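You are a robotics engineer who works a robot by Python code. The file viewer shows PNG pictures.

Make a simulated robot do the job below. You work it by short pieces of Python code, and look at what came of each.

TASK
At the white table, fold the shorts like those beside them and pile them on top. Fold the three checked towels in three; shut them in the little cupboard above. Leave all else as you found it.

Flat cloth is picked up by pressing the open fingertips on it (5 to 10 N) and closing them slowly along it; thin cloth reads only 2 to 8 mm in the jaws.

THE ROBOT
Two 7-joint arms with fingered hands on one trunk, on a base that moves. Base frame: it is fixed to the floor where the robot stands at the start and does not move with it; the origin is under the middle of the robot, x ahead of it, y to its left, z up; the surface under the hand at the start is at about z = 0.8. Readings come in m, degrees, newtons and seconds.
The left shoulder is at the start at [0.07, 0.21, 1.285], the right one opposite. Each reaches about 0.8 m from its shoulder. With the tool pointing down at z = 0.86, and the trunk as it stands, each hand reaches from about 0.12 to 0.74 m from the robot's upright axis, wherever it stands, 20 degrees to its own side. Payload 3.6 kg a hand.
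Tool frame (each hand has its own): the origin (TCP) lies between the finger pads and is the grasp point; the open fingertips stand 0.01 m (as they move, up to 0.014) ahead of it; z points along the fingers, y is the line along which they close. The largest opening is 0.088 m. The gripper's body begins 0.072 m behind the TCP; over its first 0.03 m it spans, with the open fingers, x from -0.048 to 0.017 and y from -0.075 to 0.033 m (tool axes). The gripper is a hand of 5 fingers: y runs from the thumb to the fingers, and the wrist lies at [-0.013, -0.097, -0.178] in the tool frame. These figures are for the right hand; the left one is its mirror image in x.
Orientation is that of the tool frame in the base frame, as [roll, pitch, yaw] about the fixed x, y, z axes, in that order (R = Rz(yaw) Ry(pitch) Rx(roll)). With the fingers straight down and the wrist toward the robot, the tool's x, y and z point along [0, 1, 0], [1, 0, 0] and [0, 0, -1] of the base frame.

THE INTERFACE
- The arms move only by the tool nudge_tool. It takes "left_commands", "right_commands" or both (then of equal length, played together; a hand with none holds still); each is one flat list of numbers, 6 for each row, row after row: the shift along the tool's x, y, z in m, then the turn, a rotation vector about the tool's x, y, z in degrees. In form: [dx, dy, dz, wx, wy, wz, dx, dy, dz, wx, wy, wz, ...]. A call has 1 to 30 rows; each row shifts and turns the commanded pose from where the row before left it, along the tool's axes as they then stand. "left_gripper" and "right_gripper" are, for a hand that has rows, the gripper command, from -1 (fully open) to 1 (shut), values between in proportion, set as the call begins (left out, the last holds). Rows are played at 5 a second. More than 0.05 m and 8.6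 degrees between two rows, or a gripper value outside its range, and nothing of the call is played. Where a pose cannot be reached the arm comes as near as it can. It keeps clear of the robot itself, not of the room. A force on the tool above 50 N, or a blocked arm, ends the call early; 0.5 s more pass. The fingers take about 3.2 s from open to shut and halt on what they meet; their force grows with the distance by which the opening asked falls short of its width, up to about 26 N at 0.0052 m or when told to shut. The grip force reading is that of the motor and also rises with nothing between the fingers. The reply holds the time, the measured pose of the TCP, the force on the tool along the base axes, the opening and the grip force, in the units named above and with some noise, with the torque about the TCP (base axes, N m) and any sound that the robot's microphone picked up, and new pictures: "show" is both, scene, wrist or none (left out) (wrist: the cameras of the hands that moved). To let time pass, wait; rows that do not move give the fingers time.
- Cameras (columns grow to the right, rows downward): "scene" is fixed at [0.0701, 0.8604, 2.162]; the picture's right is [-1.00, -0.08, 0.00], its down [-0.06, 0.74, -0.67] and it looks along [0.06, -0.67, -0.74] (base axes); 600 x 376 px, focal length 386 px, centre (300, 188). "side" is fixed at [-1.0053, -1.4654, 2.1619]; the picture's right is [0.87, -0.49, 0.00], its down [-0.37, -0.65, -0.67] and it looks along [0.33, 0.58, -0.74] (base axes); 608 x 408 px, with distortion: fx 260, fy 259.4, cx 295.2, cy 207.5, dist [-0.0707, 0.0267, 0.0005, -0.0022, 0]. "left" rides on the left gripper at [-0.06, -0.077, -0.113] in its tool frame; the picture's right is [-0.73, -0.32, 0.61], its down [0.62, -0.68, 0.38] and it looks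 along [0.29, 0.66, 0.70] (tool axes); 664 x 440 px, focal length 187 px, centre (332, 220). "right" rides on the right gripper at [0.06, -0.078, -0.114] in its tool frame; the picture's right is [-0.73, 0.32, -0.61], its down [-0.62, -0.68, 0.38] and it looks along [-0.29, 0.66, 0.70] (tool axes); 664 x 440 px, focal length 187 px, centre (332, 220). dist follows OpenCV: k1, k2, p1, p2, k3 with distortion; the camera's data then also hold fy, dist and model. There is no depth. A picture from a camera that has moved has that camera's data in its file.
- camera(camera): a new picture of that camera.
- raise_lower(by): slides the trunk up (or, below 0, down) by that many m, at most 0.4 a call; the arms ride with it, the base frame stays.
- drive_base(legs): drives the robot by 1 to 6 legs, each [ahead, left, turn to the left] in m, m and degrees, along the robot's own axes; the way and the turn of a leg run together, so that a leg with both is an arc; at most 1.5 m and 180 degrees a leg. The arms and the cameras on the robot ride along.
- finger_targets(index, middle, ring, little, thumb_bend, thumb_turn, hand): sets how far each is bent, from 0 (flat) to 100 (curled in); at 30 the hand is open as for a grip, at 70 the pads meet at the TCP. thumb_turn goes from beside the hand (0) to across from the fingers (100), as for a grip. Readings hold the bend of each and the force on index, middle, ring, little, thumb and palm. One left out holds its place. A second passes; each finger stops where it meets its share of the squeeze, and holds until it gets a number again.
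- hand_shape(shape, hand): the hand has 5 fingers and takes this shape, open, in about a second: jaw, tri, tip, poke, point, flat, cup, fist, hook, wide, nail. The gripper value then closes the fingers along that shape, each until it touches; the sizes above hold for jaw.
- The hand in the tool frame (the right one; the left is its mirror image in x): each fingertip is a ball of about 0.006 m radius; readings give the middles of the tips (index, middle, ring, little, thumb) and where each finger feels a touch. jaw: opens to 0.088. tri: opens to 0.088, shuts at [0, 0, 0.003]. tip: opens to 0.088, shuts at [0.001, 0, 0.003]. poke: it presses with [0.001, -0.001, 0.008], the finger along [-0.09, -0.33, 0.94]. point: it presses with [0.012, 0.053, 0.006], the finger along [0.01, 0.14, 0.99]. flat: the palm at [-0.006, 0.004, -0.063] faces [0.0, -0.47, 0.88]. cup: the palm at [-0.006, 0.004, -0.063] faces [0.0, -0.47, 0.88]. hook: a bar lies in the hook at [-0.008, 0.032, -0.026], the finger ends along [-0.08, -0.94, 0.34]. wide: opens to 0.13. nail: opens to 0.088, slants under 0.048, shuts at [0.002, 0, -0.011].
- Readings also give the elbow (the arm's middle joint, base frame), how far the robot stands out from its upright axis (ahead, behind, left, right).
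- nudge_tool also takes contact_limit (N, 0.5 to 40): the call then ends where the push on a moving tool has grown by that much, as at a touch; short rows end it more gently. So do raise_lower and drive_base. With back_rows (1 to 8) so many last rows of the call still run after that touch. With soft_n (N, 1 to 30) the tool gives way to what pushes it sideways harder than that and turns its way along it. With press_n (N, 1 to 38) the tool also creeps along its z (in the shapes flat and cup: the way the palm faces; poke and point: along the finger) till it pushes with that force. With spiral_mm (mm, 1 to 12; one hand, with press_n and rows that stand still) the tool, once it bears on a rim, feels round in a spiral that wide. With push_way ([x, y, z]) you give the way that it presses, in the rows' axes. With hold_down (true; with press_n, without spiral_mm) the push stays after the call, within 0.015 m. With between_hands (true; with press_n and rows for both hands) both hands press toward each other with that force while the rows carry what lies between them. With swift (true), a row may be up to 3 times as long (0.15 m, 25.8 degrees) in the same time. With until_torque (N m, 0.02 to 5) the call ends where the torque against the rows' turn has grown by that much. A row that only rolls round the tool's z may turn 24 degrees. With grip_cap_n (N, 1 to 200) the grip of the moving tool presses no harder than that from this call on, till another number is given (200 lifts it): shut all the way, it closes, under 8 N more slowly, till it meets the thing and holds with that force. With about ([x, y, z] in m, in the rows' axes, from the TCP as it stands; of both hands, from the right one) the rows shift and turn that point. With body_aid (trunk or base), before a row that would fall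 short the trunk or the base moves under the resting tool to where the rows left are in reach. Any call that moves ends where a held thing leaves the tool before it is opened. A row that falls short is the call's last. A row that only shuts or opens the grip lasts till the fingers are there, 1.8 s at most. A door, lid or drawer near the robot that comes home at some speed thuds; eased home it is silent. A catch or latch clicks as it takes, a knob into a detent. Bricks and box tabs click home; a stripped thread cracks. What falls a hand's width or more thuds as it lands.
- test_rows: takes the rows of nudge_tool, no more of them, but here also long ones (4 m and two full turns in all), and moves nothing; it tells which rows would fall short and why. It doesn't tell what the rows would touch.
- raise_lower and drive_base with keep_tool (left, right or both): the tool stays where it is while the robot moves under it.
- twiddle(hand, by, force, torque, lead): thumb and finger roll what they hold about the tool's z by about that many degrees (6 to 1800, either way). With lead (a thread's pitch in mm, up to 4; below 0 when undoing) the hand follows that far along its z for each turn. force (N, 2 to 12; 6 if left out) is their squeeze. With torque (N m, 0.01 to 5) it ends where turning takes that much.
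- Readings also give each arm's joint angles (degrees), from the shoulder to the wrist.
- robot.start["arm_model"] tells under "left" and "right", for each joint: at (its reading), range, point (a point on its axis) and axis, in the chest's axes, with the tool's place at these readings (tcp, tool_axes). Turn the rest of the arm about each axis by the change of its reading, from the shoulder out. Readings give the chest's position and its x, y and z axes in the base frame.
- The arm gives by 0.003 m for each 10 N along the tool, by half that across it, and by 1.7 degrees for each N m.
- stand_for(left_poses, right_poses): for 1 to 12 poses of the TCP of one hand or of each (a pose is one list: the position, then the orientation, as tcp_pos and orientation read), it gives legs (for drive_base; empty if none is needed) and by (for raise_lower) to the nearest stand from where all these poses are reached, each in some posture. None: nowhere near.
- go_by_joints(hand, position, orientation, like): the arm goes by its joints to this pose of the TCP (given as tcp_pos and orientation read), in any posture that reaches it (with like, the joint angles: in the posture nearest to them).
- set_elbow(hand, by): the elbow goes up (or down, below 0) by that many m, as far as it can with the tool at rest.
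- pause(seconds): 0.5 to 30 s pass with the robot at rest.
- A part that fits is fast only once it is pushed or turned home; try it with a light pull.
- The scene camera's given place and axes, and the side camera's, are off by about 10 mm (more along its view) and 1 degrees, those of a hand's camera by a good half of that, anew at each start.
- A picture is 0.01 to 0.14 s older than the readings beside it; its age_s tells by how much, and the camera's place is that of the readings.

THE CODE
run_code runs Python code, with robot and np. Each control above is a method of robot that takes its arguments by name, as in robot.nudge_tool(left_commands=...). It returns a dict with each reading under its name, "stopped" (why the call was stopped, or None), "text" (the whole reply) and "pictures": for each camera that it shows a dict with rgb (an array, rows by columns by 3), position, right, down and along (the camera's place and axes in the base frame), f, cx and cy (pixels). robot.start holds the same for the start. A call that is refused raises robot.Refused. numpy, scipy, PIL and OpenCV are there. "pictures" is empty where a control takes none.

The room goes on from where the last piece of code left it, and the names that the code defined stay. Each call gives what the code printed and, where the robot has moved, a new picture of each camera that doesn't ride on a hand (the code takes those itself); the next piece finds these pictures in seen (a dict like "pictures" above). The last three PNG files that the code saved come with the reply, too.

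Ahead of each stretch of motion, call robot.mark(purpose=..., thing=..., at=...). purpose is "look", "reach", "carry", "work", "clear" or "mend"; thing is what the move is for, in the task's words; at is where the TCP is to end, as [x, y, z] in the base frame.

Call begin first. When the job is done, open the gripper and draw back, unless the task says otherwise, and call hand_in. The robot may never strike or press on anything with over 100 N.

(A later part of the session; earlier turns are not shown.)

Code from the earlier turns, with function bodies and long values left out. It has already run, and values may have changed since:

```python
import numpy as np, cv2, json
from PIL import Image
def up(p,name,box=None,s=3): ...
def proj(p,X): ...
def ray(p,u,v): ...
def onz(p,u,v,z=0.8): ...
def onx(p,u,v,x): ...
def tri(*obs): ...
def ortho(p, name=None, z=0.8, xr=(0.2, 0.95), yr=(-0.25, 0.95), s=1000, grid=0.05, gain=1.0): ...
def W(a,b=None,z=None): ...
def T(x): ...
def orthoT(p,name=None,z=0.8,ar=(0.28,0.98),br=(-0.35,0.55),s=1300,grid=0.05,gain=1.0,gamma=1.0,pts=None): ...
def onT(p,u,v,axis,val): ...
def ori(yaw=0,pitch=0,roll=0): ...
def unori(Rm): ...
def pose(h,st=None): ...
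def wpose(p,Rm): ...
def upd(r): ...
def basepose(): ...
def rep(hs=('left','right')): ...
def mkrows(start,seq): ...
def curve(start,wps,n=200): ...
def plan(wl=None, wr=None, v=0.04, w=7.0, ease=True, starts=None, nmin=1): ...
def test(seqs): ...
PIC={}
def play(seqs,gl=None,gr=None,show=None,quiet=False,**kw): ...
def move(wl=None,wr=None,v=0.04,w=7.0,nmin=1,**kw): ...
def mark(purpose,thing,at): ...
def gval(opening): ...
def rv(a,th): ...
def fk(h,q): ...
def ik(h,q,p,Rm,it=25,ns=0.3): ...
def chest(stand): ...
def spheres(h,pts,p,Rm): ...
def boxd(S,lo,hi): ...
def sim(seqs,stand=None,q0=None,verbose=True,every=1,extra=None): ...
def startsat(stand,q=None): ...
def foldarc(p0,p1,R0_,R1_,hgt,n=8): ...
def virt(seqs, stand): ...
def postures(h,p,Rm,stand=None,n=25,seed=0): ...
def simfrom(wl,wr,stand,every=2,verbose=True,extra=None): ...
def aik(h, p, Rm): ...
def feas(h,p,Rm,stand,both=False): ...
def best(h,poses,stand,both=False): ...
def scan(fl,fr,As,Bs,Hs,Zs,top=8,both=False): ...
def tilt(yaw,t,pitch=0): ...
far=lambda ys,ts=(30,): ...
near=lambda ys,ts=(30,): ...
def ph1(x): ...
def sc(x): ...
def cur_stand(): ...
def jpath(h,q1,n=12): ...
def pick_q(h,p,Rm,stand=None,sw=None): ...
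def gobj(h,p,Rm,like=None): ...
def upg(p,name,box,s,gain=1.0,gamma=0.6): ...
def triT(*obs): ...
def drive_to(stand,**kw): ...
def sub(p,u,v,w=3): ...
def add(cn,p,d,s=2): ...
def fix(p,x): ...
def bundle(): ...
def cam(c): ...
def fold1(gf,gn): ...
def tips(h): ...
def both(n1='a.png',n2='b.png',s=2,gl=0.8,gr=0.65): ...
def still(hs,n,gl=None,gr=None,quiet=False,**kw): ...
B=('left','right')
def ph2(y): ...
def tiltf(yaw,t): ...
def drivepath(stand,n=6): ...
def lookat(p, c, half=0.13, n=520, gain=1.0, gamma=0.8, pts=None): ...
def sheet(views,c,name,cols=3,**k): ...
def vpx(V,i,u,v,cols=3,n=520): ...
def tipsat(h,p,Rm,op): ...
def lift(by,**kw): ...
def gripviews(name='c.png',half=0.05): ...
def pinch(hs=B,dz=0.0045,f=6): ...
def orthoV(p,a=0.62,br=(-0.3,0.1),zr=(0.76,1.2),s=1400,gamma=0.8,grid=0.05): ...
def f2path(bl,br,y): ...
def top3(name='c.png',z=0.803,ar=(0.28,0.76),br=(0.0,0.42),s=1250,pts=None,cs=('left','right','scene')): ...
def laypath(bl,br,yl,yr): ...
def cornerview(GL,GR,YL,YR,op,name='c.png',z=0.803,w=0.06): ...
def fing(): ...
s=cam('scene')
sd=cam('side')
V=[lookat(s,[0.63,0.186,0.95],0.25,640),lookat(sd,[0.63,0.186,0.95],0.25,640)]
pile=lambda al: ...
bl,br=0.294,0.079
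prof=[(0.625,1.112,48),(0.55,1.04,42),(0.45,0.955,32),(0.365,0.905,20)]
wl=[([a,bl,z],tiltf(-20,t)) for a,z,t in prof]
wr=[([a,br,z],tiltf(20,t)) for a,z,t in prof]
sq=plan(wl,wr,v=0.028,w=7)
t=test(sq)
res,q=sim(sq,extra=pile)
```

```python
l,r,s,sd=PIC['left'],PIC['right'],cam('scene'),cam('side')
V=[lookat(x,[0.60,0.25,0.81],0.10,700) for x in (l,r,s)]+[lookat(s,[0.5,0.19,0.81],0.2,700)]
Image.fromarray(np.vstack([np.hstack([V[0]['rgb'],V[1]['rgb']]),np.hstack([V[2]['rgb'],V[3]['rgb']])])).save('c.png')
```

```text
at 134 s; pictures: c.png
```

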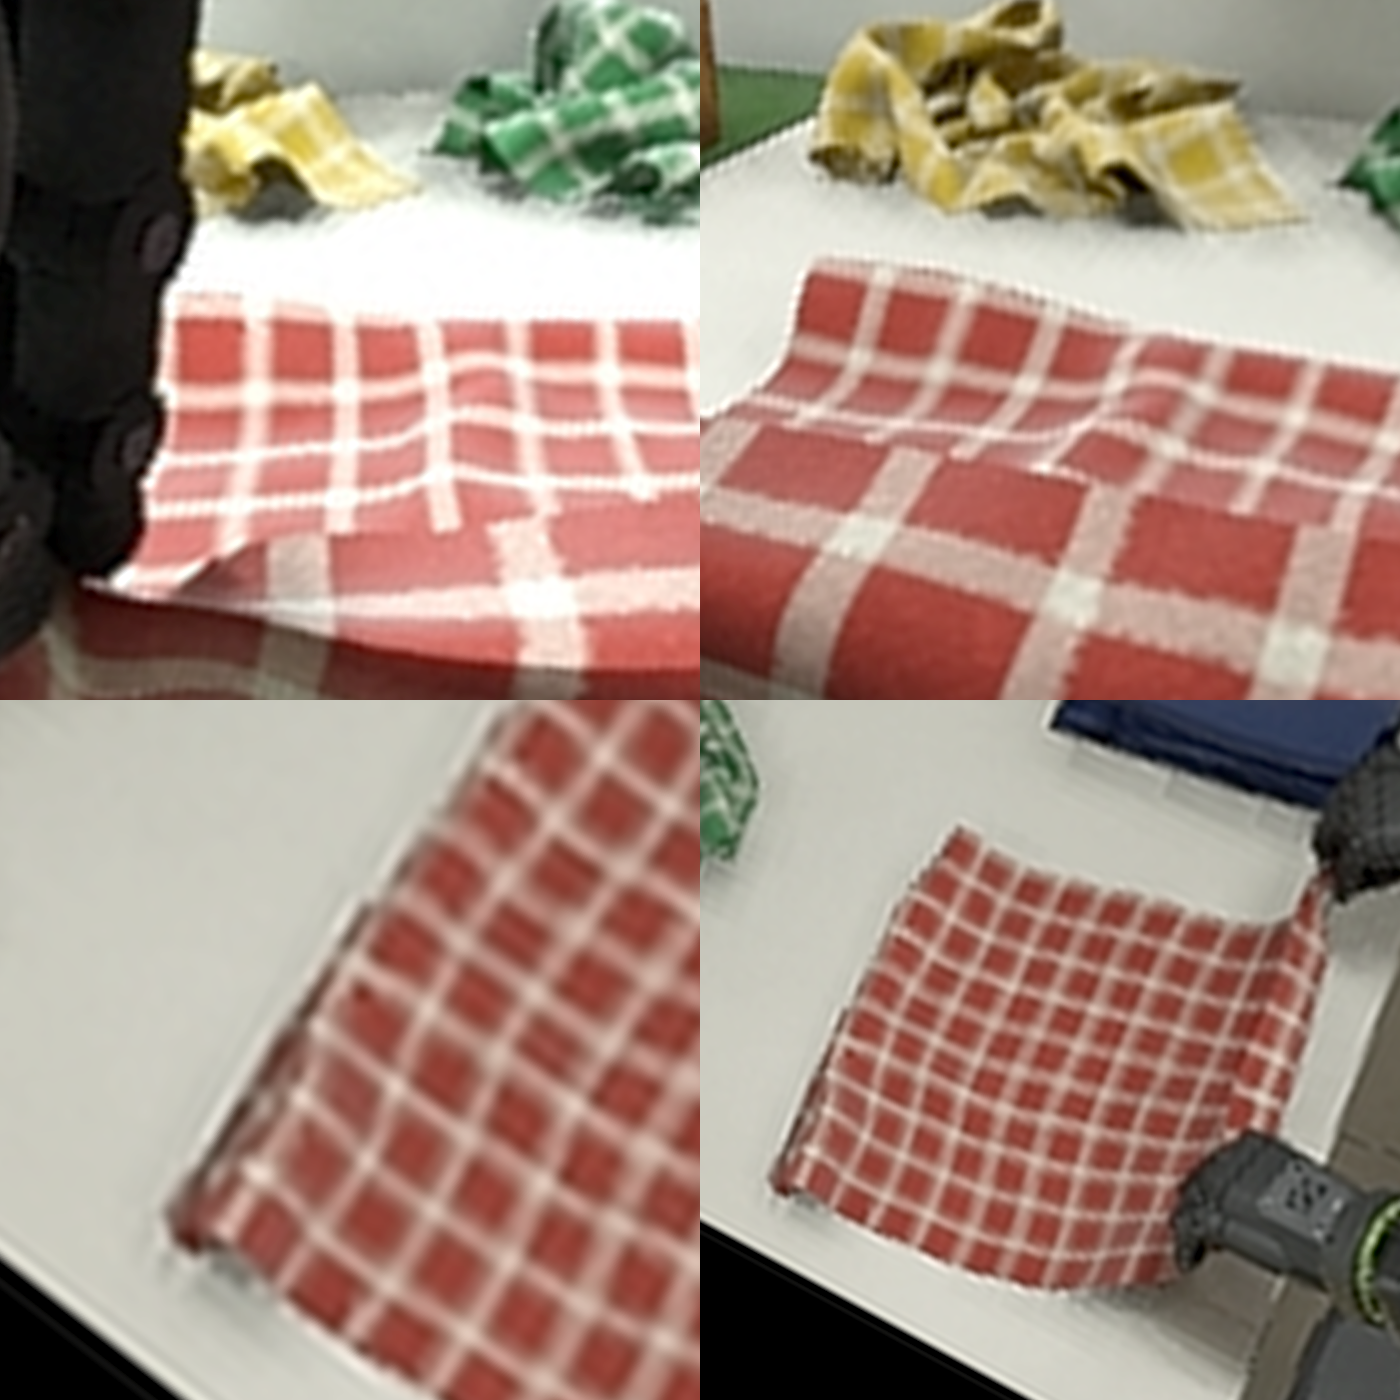

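```python
prof=[(0.328,0.895,10)]
wl=[([a,bl,z],tiltf(-20,t)) for a,z,t in prof]; wr=[([a,br,z],tiltf(20,t)) for a,z,t in prof]
sq=plan(wl,wr,v=0.02,w=5); print(len(sq['left'])); t=test(sq); print(t[:200]); res,q=sim(sq,extra=pile)
if t.startswith('every') and res[:,2:].min()>0.005:
    mark('work','red checked towel',[0.328,0.186,0.895])
    play(sq); fing(); top3(ar=(0.28,0.76),br=(0.0,0.40))
    l,r,s=PIC['left'],PIC['right'],PIC['scene']
    V=[lookat(x,[0.58,0.2,0.81],0.15,600) for x in (l,r,s)]
    Image.fromarray(np.hstack([v['rgb'] for v in V])).save('b.png')
```

```text
4
every row is in reach
left fingertips at the last pose, as now bent (base frame): [[0.248, 0.358, 0.891], [0.251, 0.374, 0.892], [0.249, 0.389, 0.895], [0.249, 0.4, 0.907], [0.24, 0.366, 0.889]]
right
 err 0.000 margin 24 arms 0.114 cup 0.392 body 0.039 table 0.149 extra 0.072 | qL [-17.  41. -62. 119. -44. -53.  70.] qR [-27.  42. -49. 120. -42. -44.  64.]
t 135.1 stopped None base [ 0.0979  0.2025 -0.3   ] chestz 1.3999
  left [0.328  0.2937 0.8948] ypr [-20.4   9.5   3.8] F [-0.4 -0.1 -0.4] open 0.0 gf 7.6 ff [0.0, 0.1, 0.1, 0.0, 0.0, 0.0] elb [0.174 0.608 1.161] q [-0.3, 44.5, -82.0, 118.6, -43.3, -62.2, 80.5]
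  right [0.3282 0.0792 0.8955] ypr [20.5  9.7 -3.6] F [1.6 0.8 0.1] open 0.0 gf 8.4 ff [0.1, 0.0, 0.1, 0.1, 0.1, 0.1] elb [ 0.015 -0.147  1.175] q [-40.2, 29.9, -31.4, 120.0, -36.5, -33.0, 44.8]
left 7.6 0.0 [[-0.0069, 0.0001, 0.0037], [0.0092, 0.0016, 0.0039], [-0.0001, -0.0071, 0.0034]]
right 8.4 0.0 [[0.0062, 0.0002, 0.0025], [-0.0101, 0.0011, 0.0037], [-0.0008, -0.0039, 0.0033]]
at 135 s; pictures: scene, side, c.png, b.png
```

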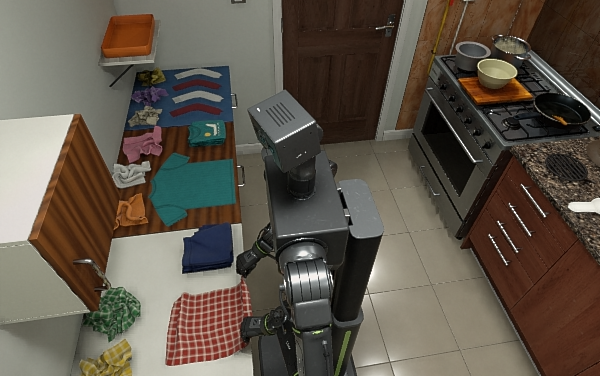

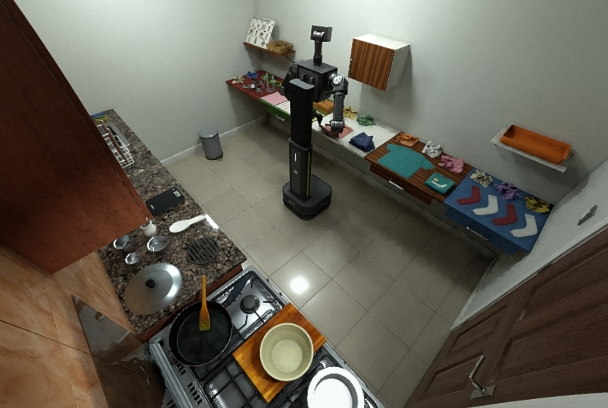

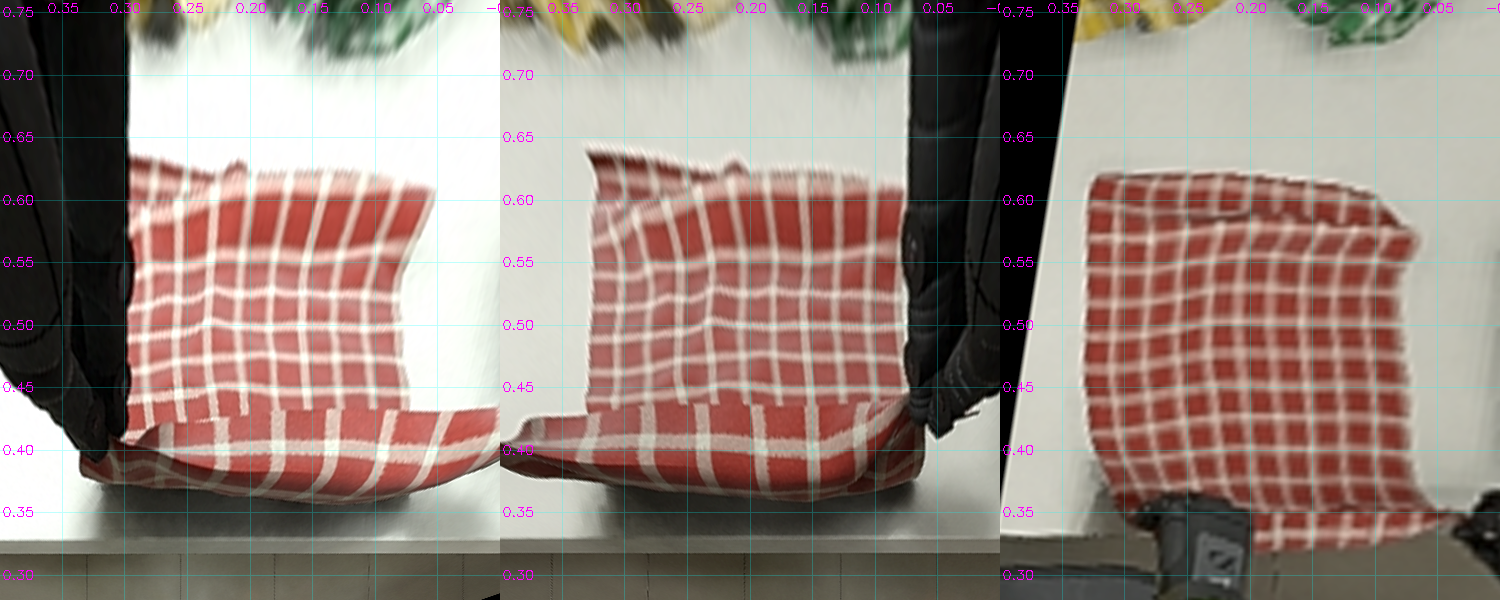

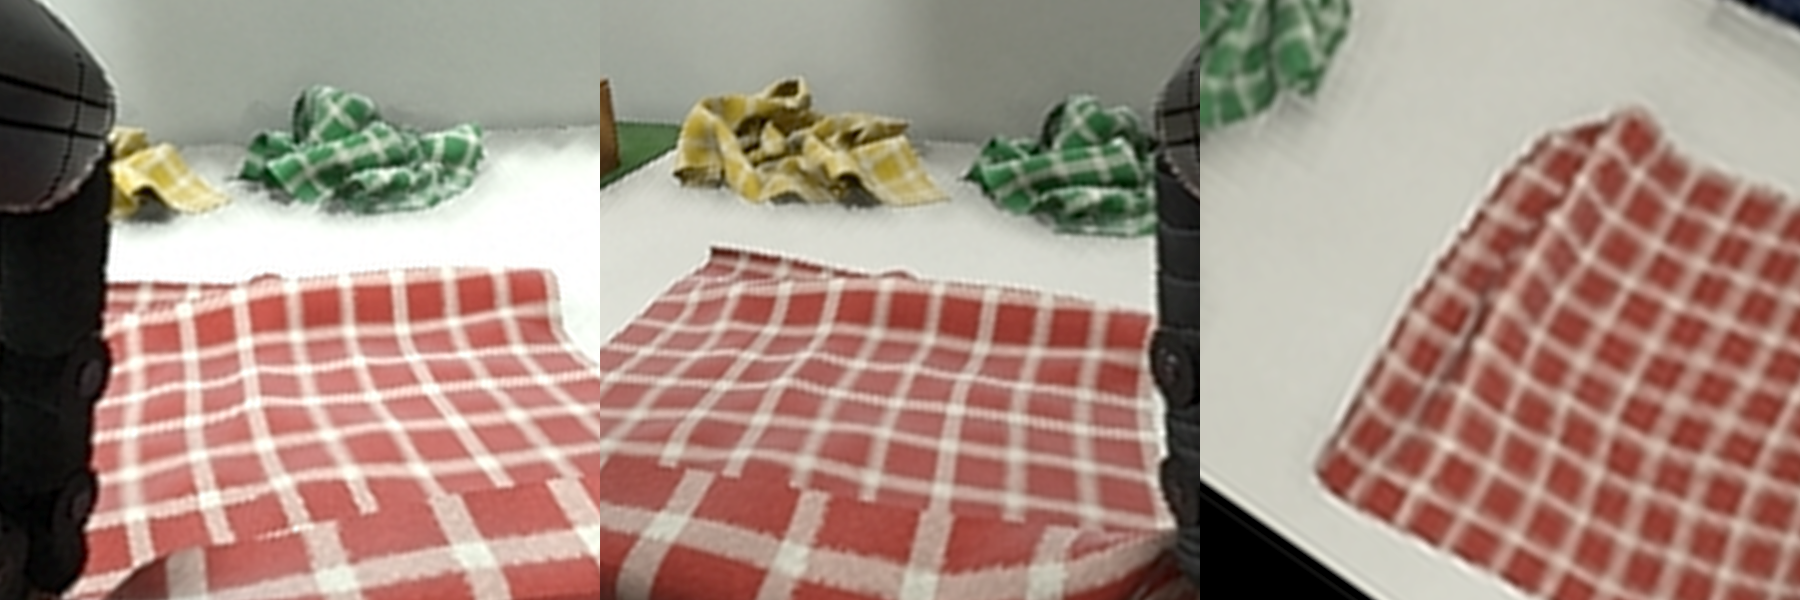

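```python
prof=[(0.303,0.903,3)]
wl=[([a,bl,z],tiltf(-20,t)) for a,z,t in prof]; wr=[([a,br,z],tiltf(20,t)) for a,z,t in prof]
sq=plan(wl,wr,v=0.02,w=5); print(len(sq['left'])); t=test(sq); print(t[:200]); res,q=sim(sq,extra=pile)
if t.startswith('every') and res[:,2:].min()>0.005:
    mark('work','red checked towel',[0.303,0.186,0.903])
    play(sq); fing(); top3(ar=(0.28,0.76),br=(0.0,0.40))
    l,r,s=PIC['left'],PIC['right'],PIC['scene']
    V=[lookat(x,[0.52,0.2,0.81],0.2,600) for x in (l,r,s)]
    Image.fromarray(np.hstack([v['rgb'] for v in V])).save('b.png')
```

```text
3
every row is in reach
left fingertips at the last pose, as now bent (base frame): [[0.223, 0.352, 0.9], [0.226, 0.368, 0.899], [0.224, 0.383, 0.902], [0.226, 0.395, 0.913], [0.215, 0.36, 0.898]]
right
 err 0.000 margin 19 arms 0.115 cup 0.416 body 0.019 table 0.159 extra 0.075 | qL [-16.  43. -65. 124. -35. -57.  66.] qR [-28.  44. -49. 125. -32. -49.  58.]
t 136.3 stopped None base [ 0.0979  0.2025 -0.3   ] chestz 1.3996
  left [0.3028 0.2944 0.9032] ypr [-20.1   2.8   0.8] F [ 0.7 -0.2 -0.1] open 0.0 gf 8.5 ff [0.0, 0.1, 0.0, 0.0, 0.0, 0.1] elb [0.176 0.617 1.168] q [0.4, 46.5, -83.3, 123.7, -34.7, -64.6, 77.4]
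  right [0.3023 0.0787 0.9024] ypr [19.8  2.7 -0.8] F [0.5 0.4 0.1] open 0.0 gf 7.9 ff [0.0, 0.0, 0.0, 0.1, 0.0, 0.0] elb [ 0.02  -0.165  1.183] q [-40.4, 33.8, -33.8, 124.9, -27.4, -41.2, 41.7]
left 8.5 0.0 [[-0.0069, 0.0001, 0.0037], [0.0092, 0.0016, 0.0039], [-0.0001, -0.0071, 0.0034]]
right 7.9 0.0 [[0.0062, 0.0002, 0.0025], [-0.0101, 0.0011, 0.0037], [-0.0008, -0.0044, 0.0015]]
at 136 s; pictures: scene, side, c.png, b.png
```

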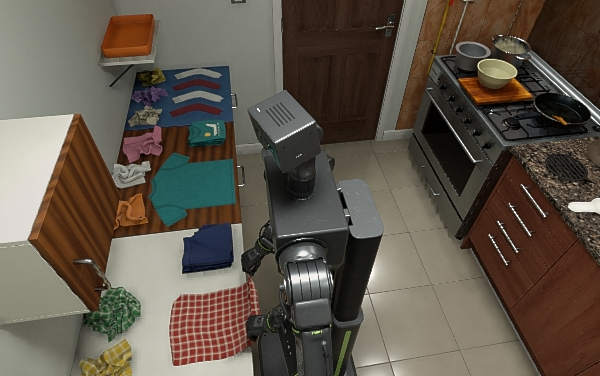

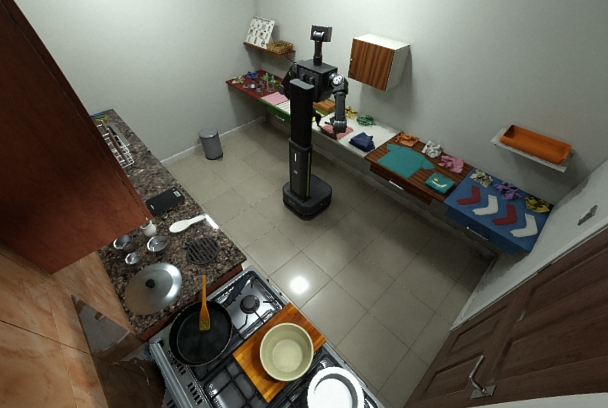

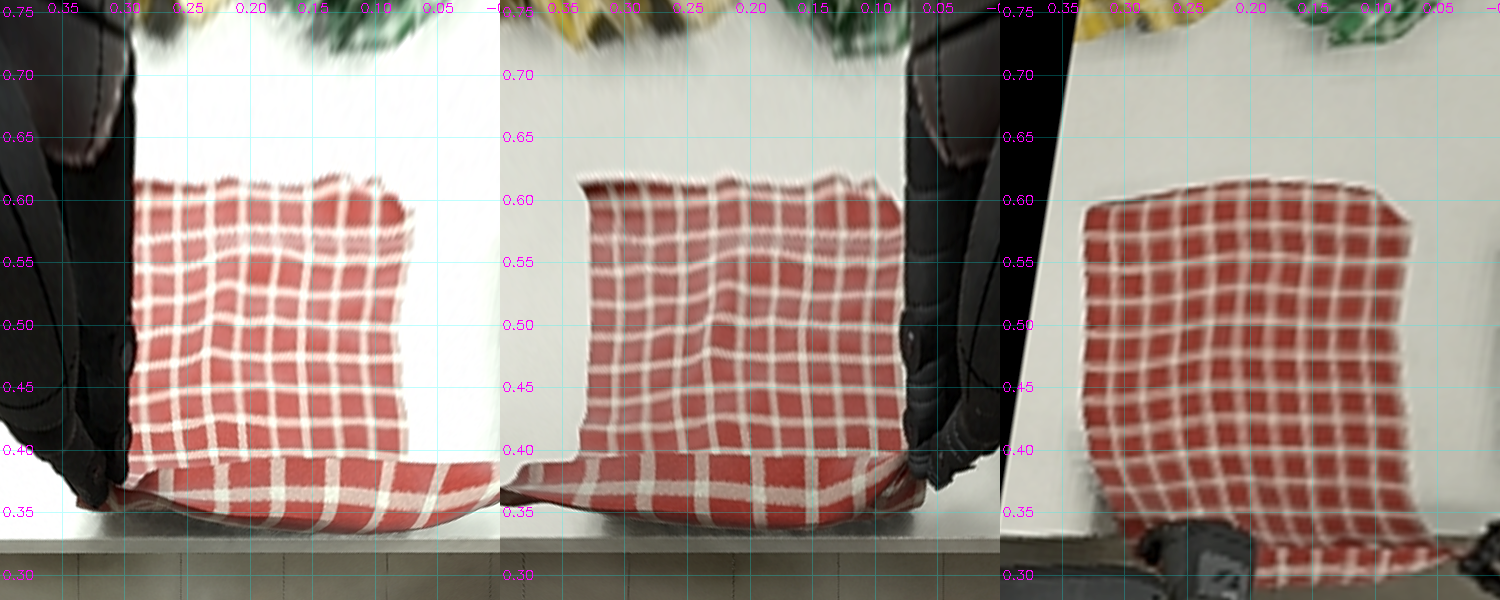

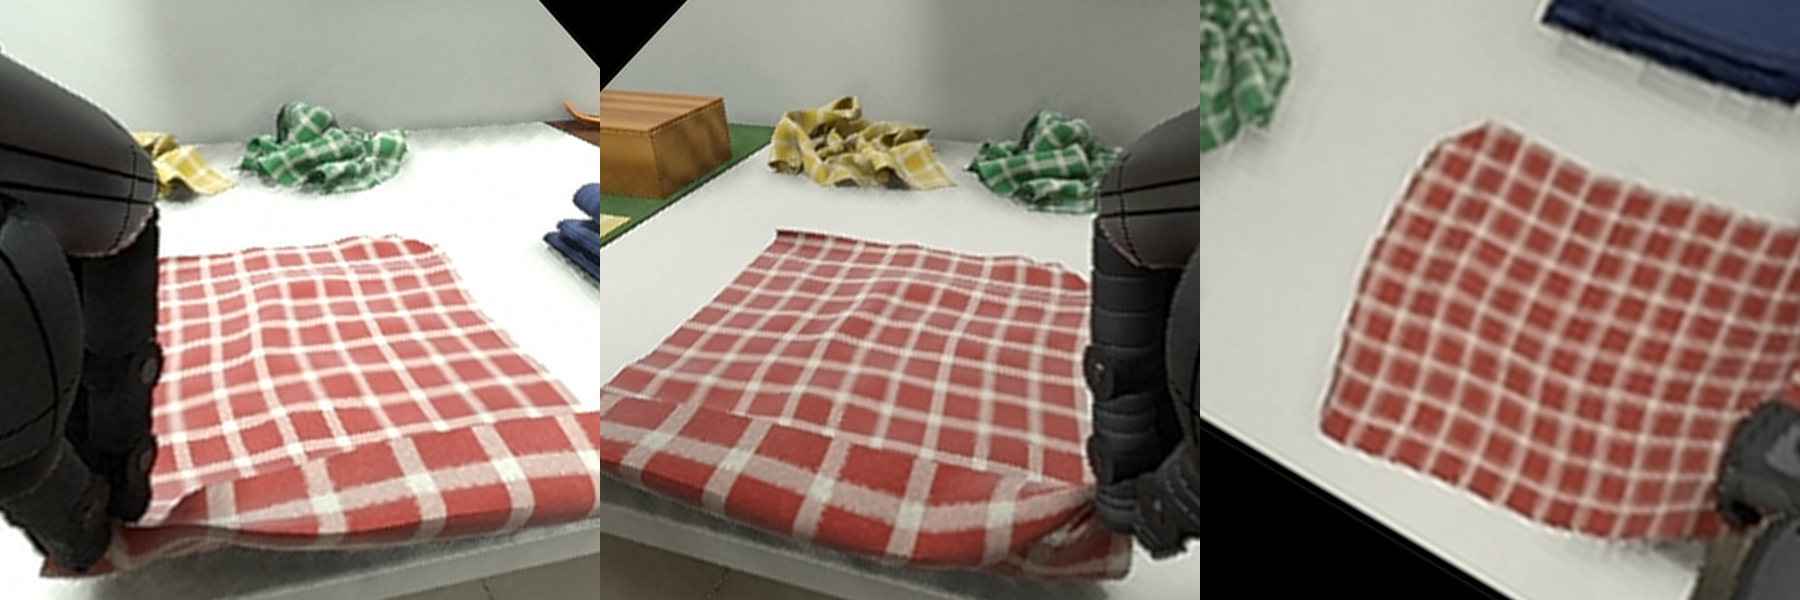

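```python
prof=[(0.36,0.912,-3,0.4),(0.432,0.888,-12,0.8),(0.478,0.823,-20,1)]
wl=[([a,0.294+(0.313-0.294)*k,z],tiltf(-20,t)) for a,z,t,k in prof]; wr=[([a,0.079+(0.095-0.079)*k,z],tiltf(20,t)) for a,z,t,k in prof]
print(best('left',wl,cur_stand()),best('right',wr,cur_stand()))
sq=plan(wl,wr,v=0.028,w=6); print(len(sq['left'])); t=test(sq); print(t[:300]); res,q=sim(sq,extra=pile)
if t.startswith('every') and res[:,2:].min()>0.005:
    mark('work','red checked towel',[0.478,0.204,0.823])
    play(sq); fing(); top3(ar=(0.28,0.76),br=(0.0,0.40)); gripviews('b.png',0.07)
```

```text
8.065668451872323 14.751222579722077
10
every row is in reach
left fingertips at the last pose, as now bent (base frame): [[0.387, 0.412, 0.821], [0.389, 0.428, 0.817], [0.389, 0.444, 0.819], [0.394, 0.456, 0.828], [0.379, 0.42, 0.822]]
right fingertips at the last pose, as now bent (base frame): [[0.437, 0.212, 0.821], [0.446, 0.199, 0.8
 err 0.000 margin 18 arms 0.117 cup 0.249 body 0.007 table 0.088 extra 0.056 | qL [ 23.  33. -69.  85.  30. -49.  38.] qR [ 20.  30. -64.  85.  29. -51.  35.]
t 139.7 stopped None base [ 0.0979  0.2025 -0.3   ] chestz 1.3999
  left [0.4781 0.313  0.823 ] ypr [-21.2 -18.6  -7.1] F [ 0.1 -0.   1.3] open 0.0 gf 8.0 ff [0.1, 0.1, 0.0, 0.1, 0.1, 0.0] elb [0.306 0.563 1.166] q [28.7, 34.3, -77.9, 86.0, 30.4, -46.4, 45.5]
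  right [0.4785 0.0946 0.8231] ypr [ 21.2 -18.8   6.8] F [ 0.2 -1.5 -1.5] open 0.0 gf 8.2 ff [0.0, 0.0, 0.0, 0.0, 0.0, 0.0] elb [ 0.225 -0.105  1.113] q [6.1, 22.2, -40.5, 86.0, 22.0, -57.7, 17.9]
left 8.0 0.0 [[-0.0069, 0.0001, 0.0037], [0.0092, 0.0016, 0.0039], [-0.0001, -0.0071, 0.0034]]
right 8.2 0.0 [[0.0062, 0.0002, 0.0025], [-0.0101, 0.0011, 0.0037], [-0.0008, -0.0044, 0.0015]]
at 140 s; pictures: scene, side, c.png, b.png
```

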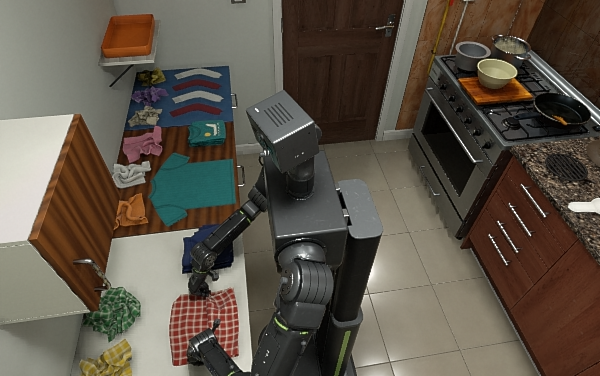

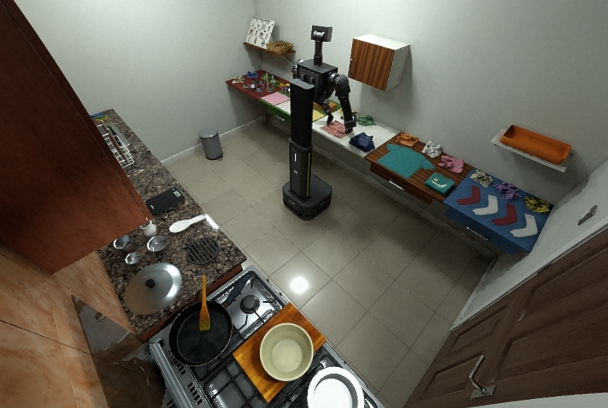

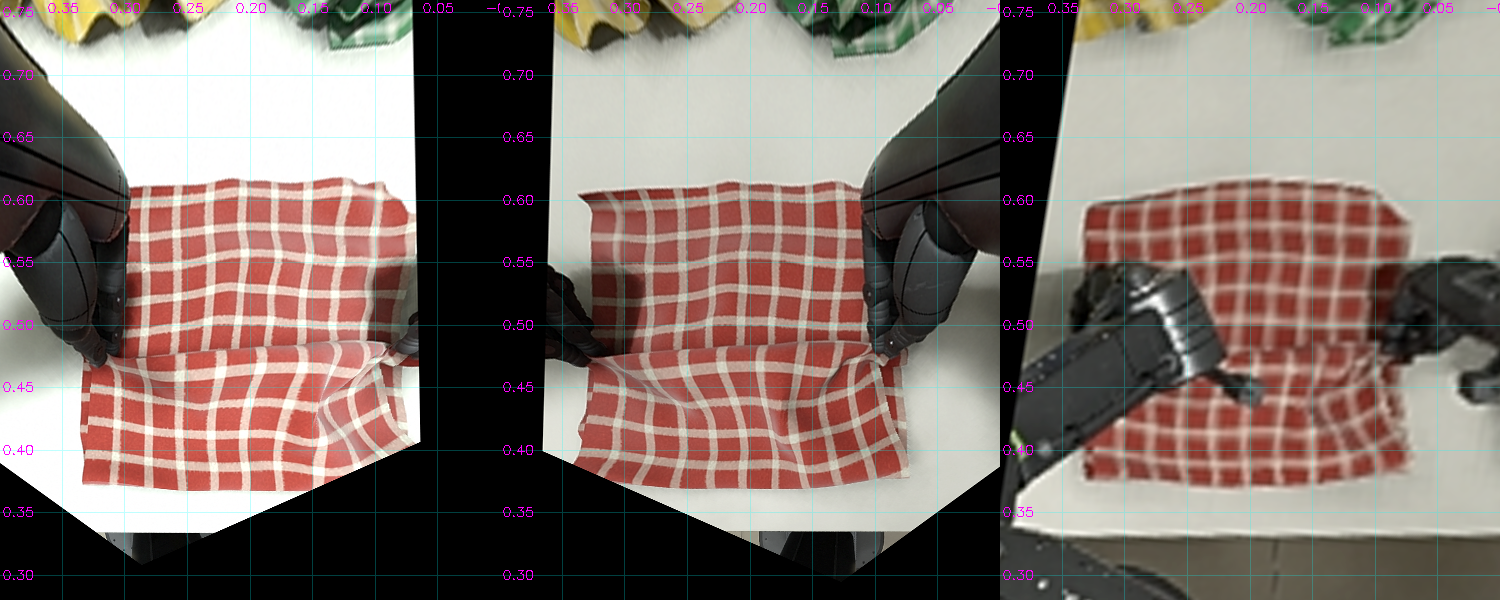

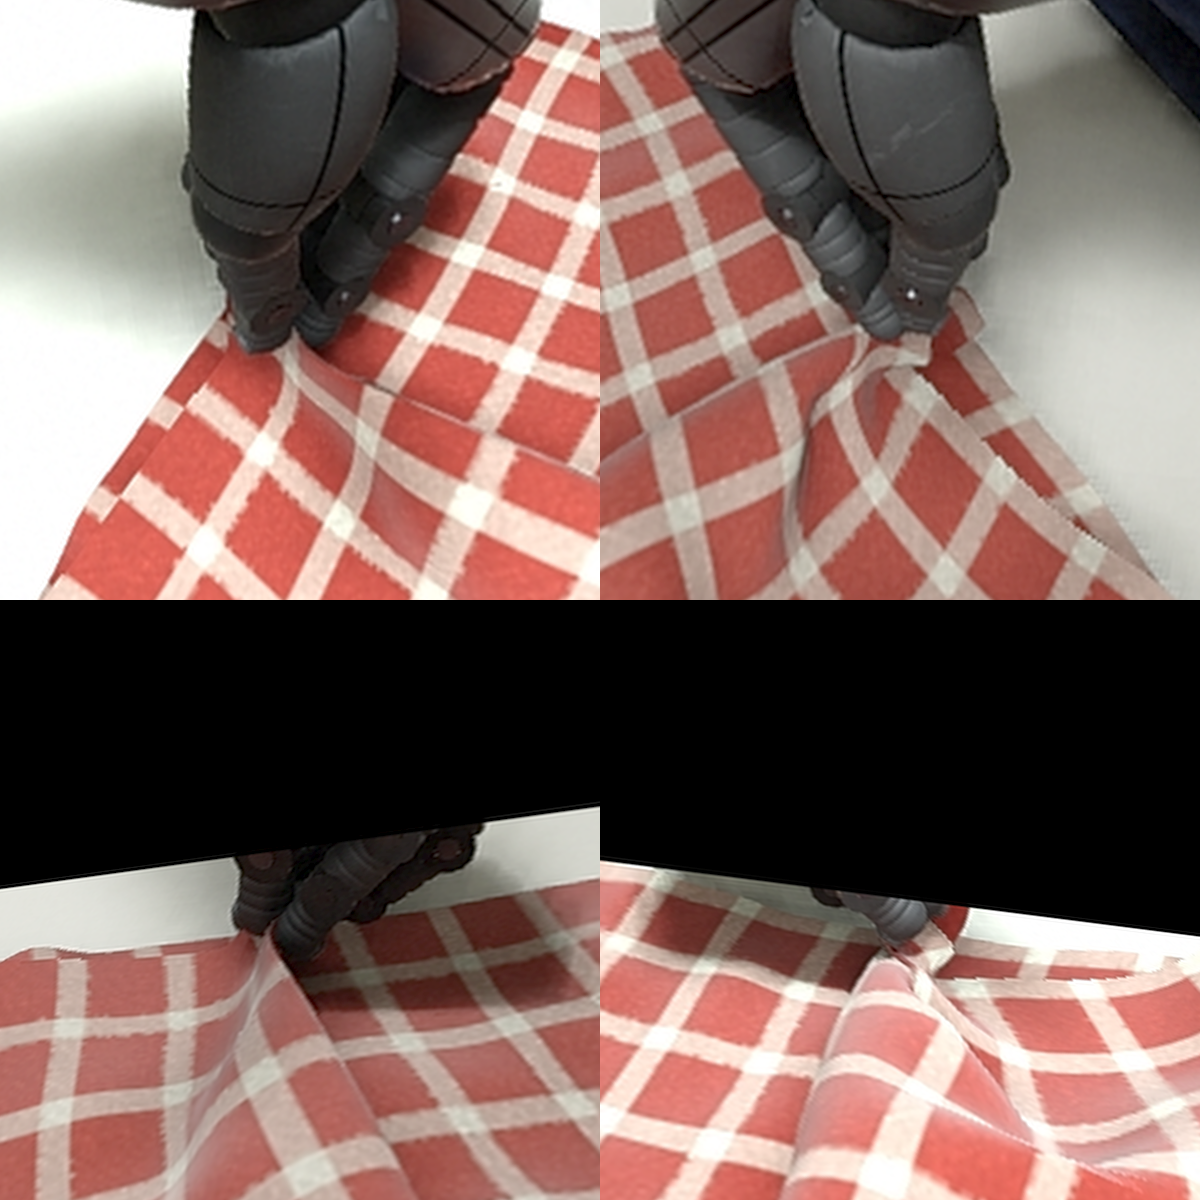

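```python
for n in ['GL','GR','YL','YR','op']: print(n,globals().get(n))
GL=np.array([0.582,0.310,0.8145]); GR=np.array([0.580,0.102,0.8145]); YL,YR=-20,20; op=0.024
st=cur_stand(); print(st)
for t0 in (0,10,-10):
    prof=[(0.582,0.811,t0),(0.53,0.90,15),(0.45,0.90,28),(0.385,0.835,38)]
    print(t0,[round(best('left',[([a,0.31,z],tiltf(-20,t))],st)) for a,z,t in prof],[round(best('right',[([a,0.10,z],tiltf(20,t))],st)) for a,z,t in prof])
l,r,s=cam('left'),cam('right'),cam('scene')
P=np.vstack([tipsat('left',GL,ori(YL),op),tipsat('right',GR,ori(YR),op)])
Image.fromarray(np.hstack([orthoT(r,z=0.803,ar=(0.52,0.64),br=(0.24,0.36),s=4000,grid=0.02,pts=P,gamma=0.7),orthoT(l,z=0.803,ar=(0.52,0.64),br=(0.04,0.16),s=4000,grid=0.02,pts=P),orthoT(s,z=0.803,ar=(0.52,0.64),br=(0.24,0.36),s=4000,grid=0.02,pts=P),orthoT(s,z=0.803,ar=(0.52,0.64),br=(0.04,0.16),s=4000,grid=0.02,pts=P)])).save('c.png')
```

```text
GL [0.645 0.289 0.811]
GR [0.6665 0.079  0.811 ]
YL -18
YR 24
op None
[np.float64(0.09790480481974266), np.float64(0.2025307117283897), np.float64(-0.3000000000000007), 1.3999]
0 [50, 43, 38, 41] [49, 43, 38, 42]
10 [50, 43, 38, 41] [49, 43, 38, 42]
-10 [48, 43, 38, 41] [47, 43, 38, 42]
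at 140 s; pictures: c.png
```

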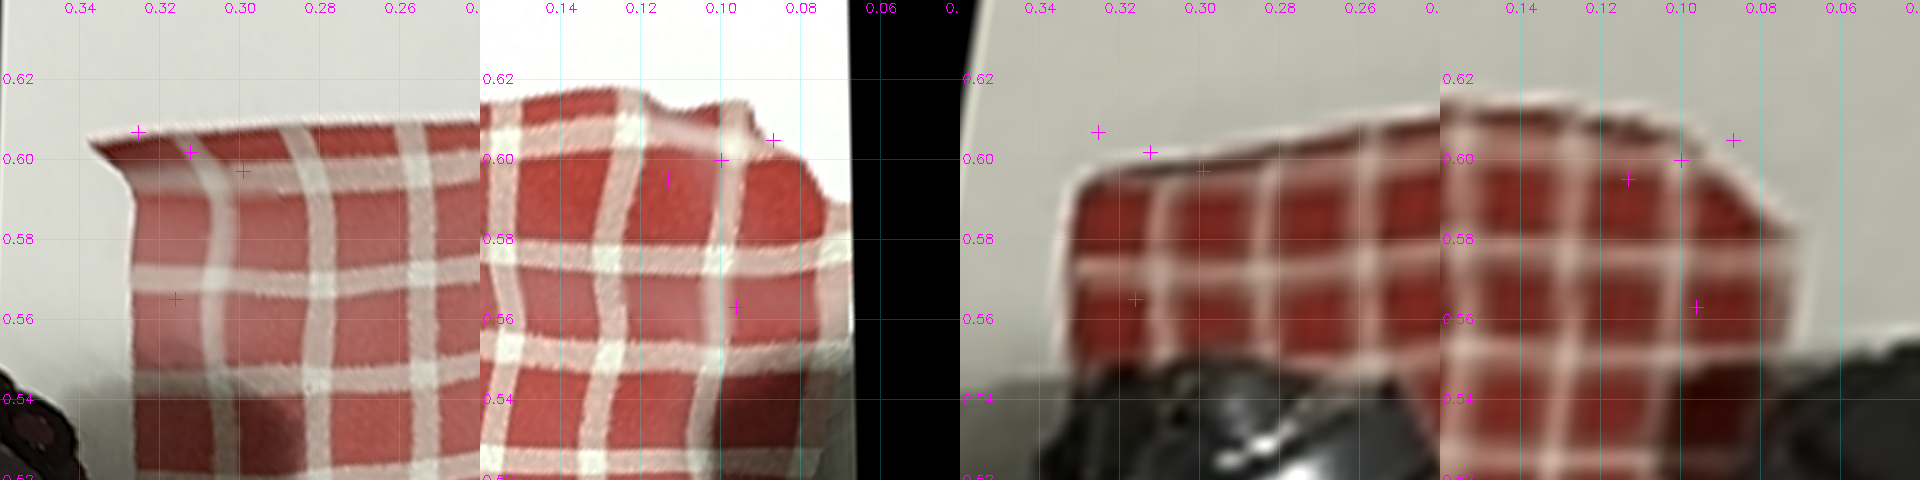

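```python
op=0.026; YL,YR=-10,10
GL=np.array([0.589,0.313,0.8185]); GR=np.array([0.586,0.096,0.8185])
mark('clear','red checked towel',[0.49,0.204,0.85])
still(B,1,gl=gval(op),gr=gval(op),quiet=True)
pl,pr=pose('left')[0],pose('right')[0]
wl=[(pl+[0.012,0,0.028],tiltf(-19,-16)),(GL+[-0.02,0,0.03],tiltf(YL,-2)),(GL,ori(YL))]
wr=[(pr+[0.012,0,0.028],tiltf(19,-16)),(GR+[-0.02,0,0.03],tiltf(YR,-2)),(GR,ori(YR))]
sq=plan(wl,wr,v=0.03,w=6); t=test(sq); print(t[:100]); res,q=sim(sq,extra=pile)
if t.startswith('every'):
    mark('reach','red checked towel',(GL+GR)/2)
    play(sq); fing(); top3(ar=(0.28,0.76),br=(0.0,0.40)); gripviews('b.png',0.05)
```

```text
every row is in reach
left fingertips at the last pose, as now bent (base frame): [[0.515, 0.443, 0.
 err 0.000 margin 23 arms 0.086 cup 0.226 body 0.101 table 0.078 extra 0.058 | qL [ 24.  23. -63.  70.   2. -38.  56.] qR [ 17.  18. -49.  70.   0. -39.  43.]
t 143.8 stopped None base [ 0.0979  0.2025 -0.3   ] chestz 1.3997
  left [0.5895 0.313  0.8186] ypr [-10.1  -0.2   0.2] F [-0.   0.4  1.5] open 0.0269 gf 0.2 ff [0.1, 0.0, 0.0, 0.1, 0.0, 0.1] elb [0.314 0.517 1.147] q [27.5, 24.6, -70.0, 70.9, 2.4, -39.2, 61.8]
  right [0.5863 0.0957 0.8188] ypr [10.  -0.2  0.1] F [ 0.7  0.1 -0.3] open 0.0234 gf 0.0 ff [0.0, 0.0, 0.0, 0.0, 0.1, 0.1] elb [ 0.25  -0.059  1.106] q [10.4, 13.0, -35.6, 71.8, -0.7, -39.7, 29.7]
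left 0.2 0.0269 [[-0.0053, 0.0188, 0.0032], [0.0094, 0.0181, 0.0034], [0.0004, -0.0206, 0.0022]]
right 0.0 0.0234 [[0.0054, 0.0193, 0.0041], [-0.0091, 0.0188, 0.0041], [-0.0001, -0.0196, 0.0029]]
at 144 s; pictures: scene, side, c.png, b.png
```

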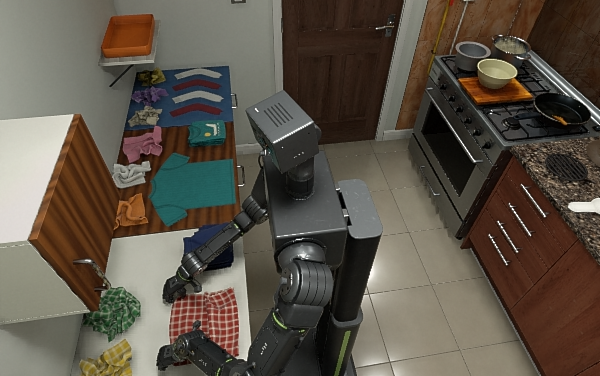

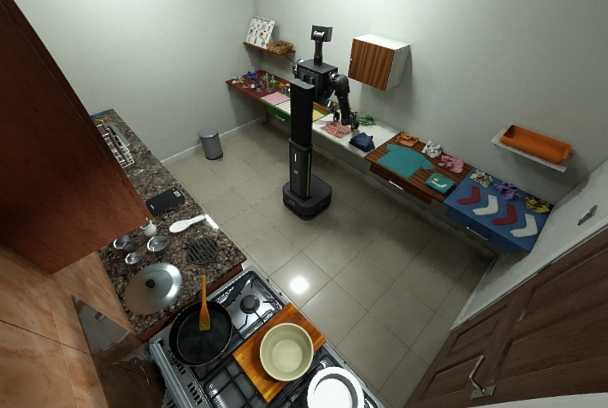

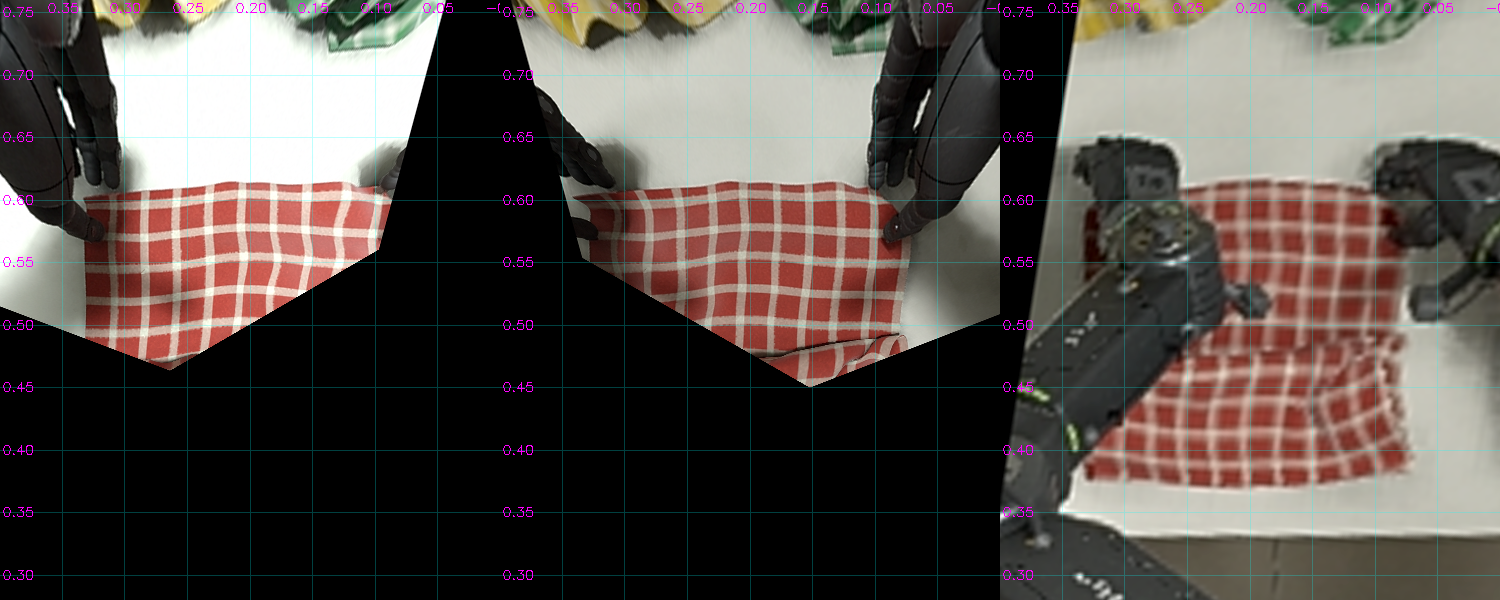

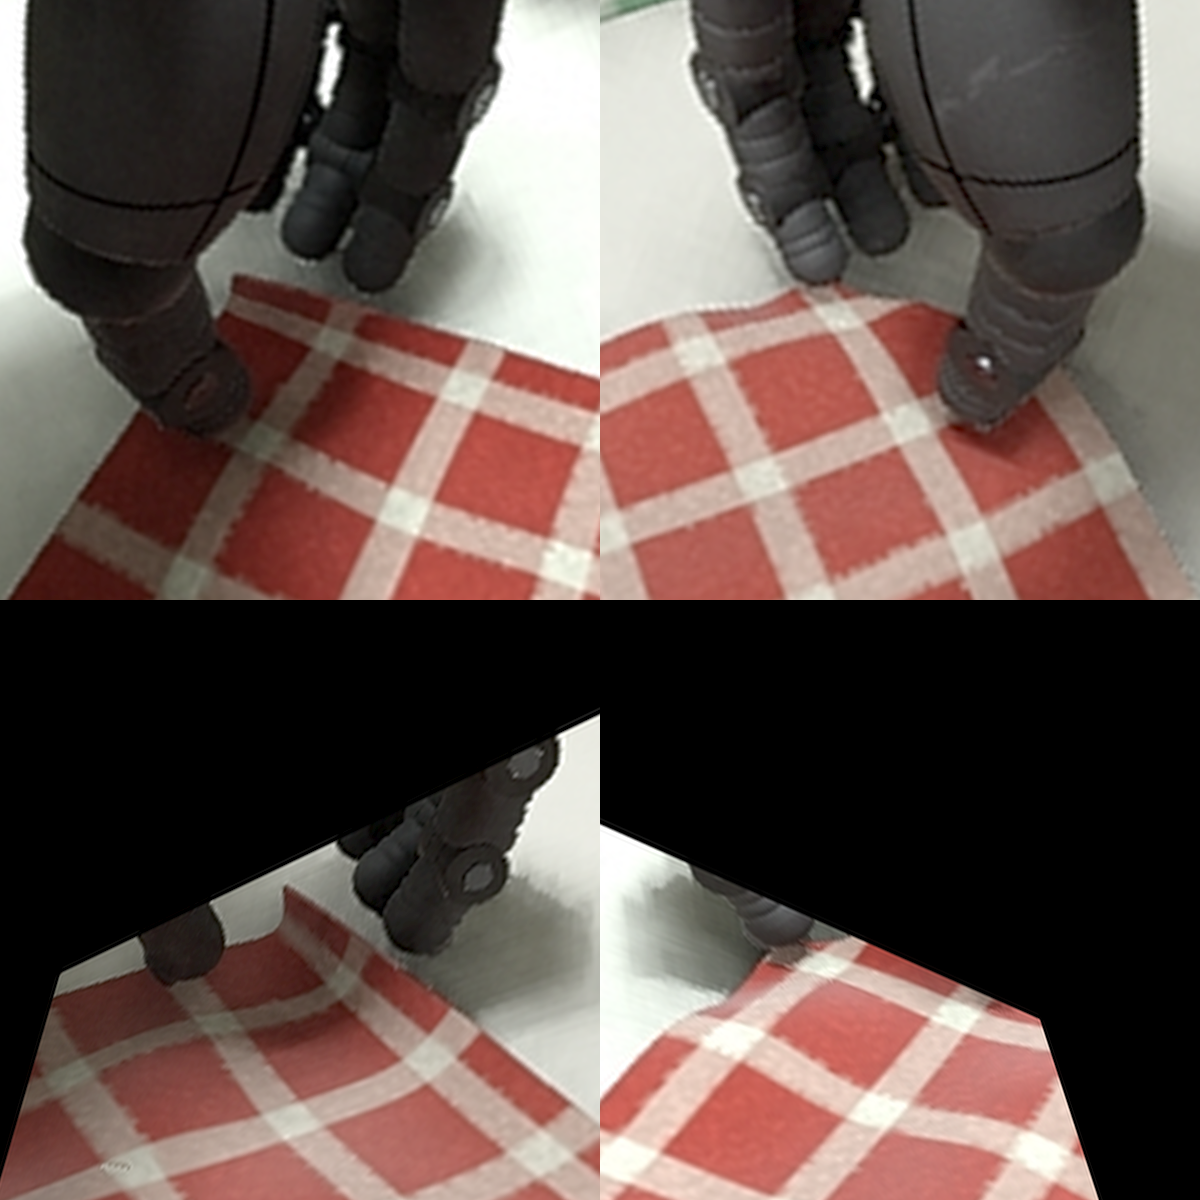

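```python
mark('reach','red checked towel',[0.587,0.204,0.811])
pinch(B,dz=0.008,f=6); fing()
gripviews('b.png',0.05)
```

```text
[('left', np.float64(0.8107), 11.3), ('right', np.float64(0.8095), 9.8)]
t 147.7 stopped None base [ 0.0979  0.2025 -0.3   ] chestz 1.3997
  left [0.5891 0.3127 0.8111] ypr [-10.1  -0.2   0.2] F [-0.9  0.   5.5] open 0.0 gf 7.5 ff [0.1, 0.1, 0.0, 0.0, 0.1, 0.1] elb [0.314 0.511 1.145] q [27.3, 23.4, -69.7, 68.2, 1.9, -37.6, 61.7]
  right [0.5862 0.0972 0.8099] ypr [10.  -0.1  0.2] F [-0.6  1.   5.5] open 0.0 gf 8.2 ff [0.0, 0.0, 0.0, 0.0, 0.0, 0.0] elb [ 0.253 -0.054  1.106] q [11.1, 11.9, -35.5, 68.5, -1.2, -37.5, 29.7]
left 7.5 0.0 [[-0.0062, 0.0033, 0.0045], [0.0091, 0.0001, 0.0032], [-0.0011, -0.008, 0.0023]]
right 8.2 0.0 [[0.0051, 0.0019, 0.0029], [-0.0101, 0.0018, 0.0039], [-0.0002, -0.0096, 0.0034]]
at 148 s; pictures: scene, side, b.png
```

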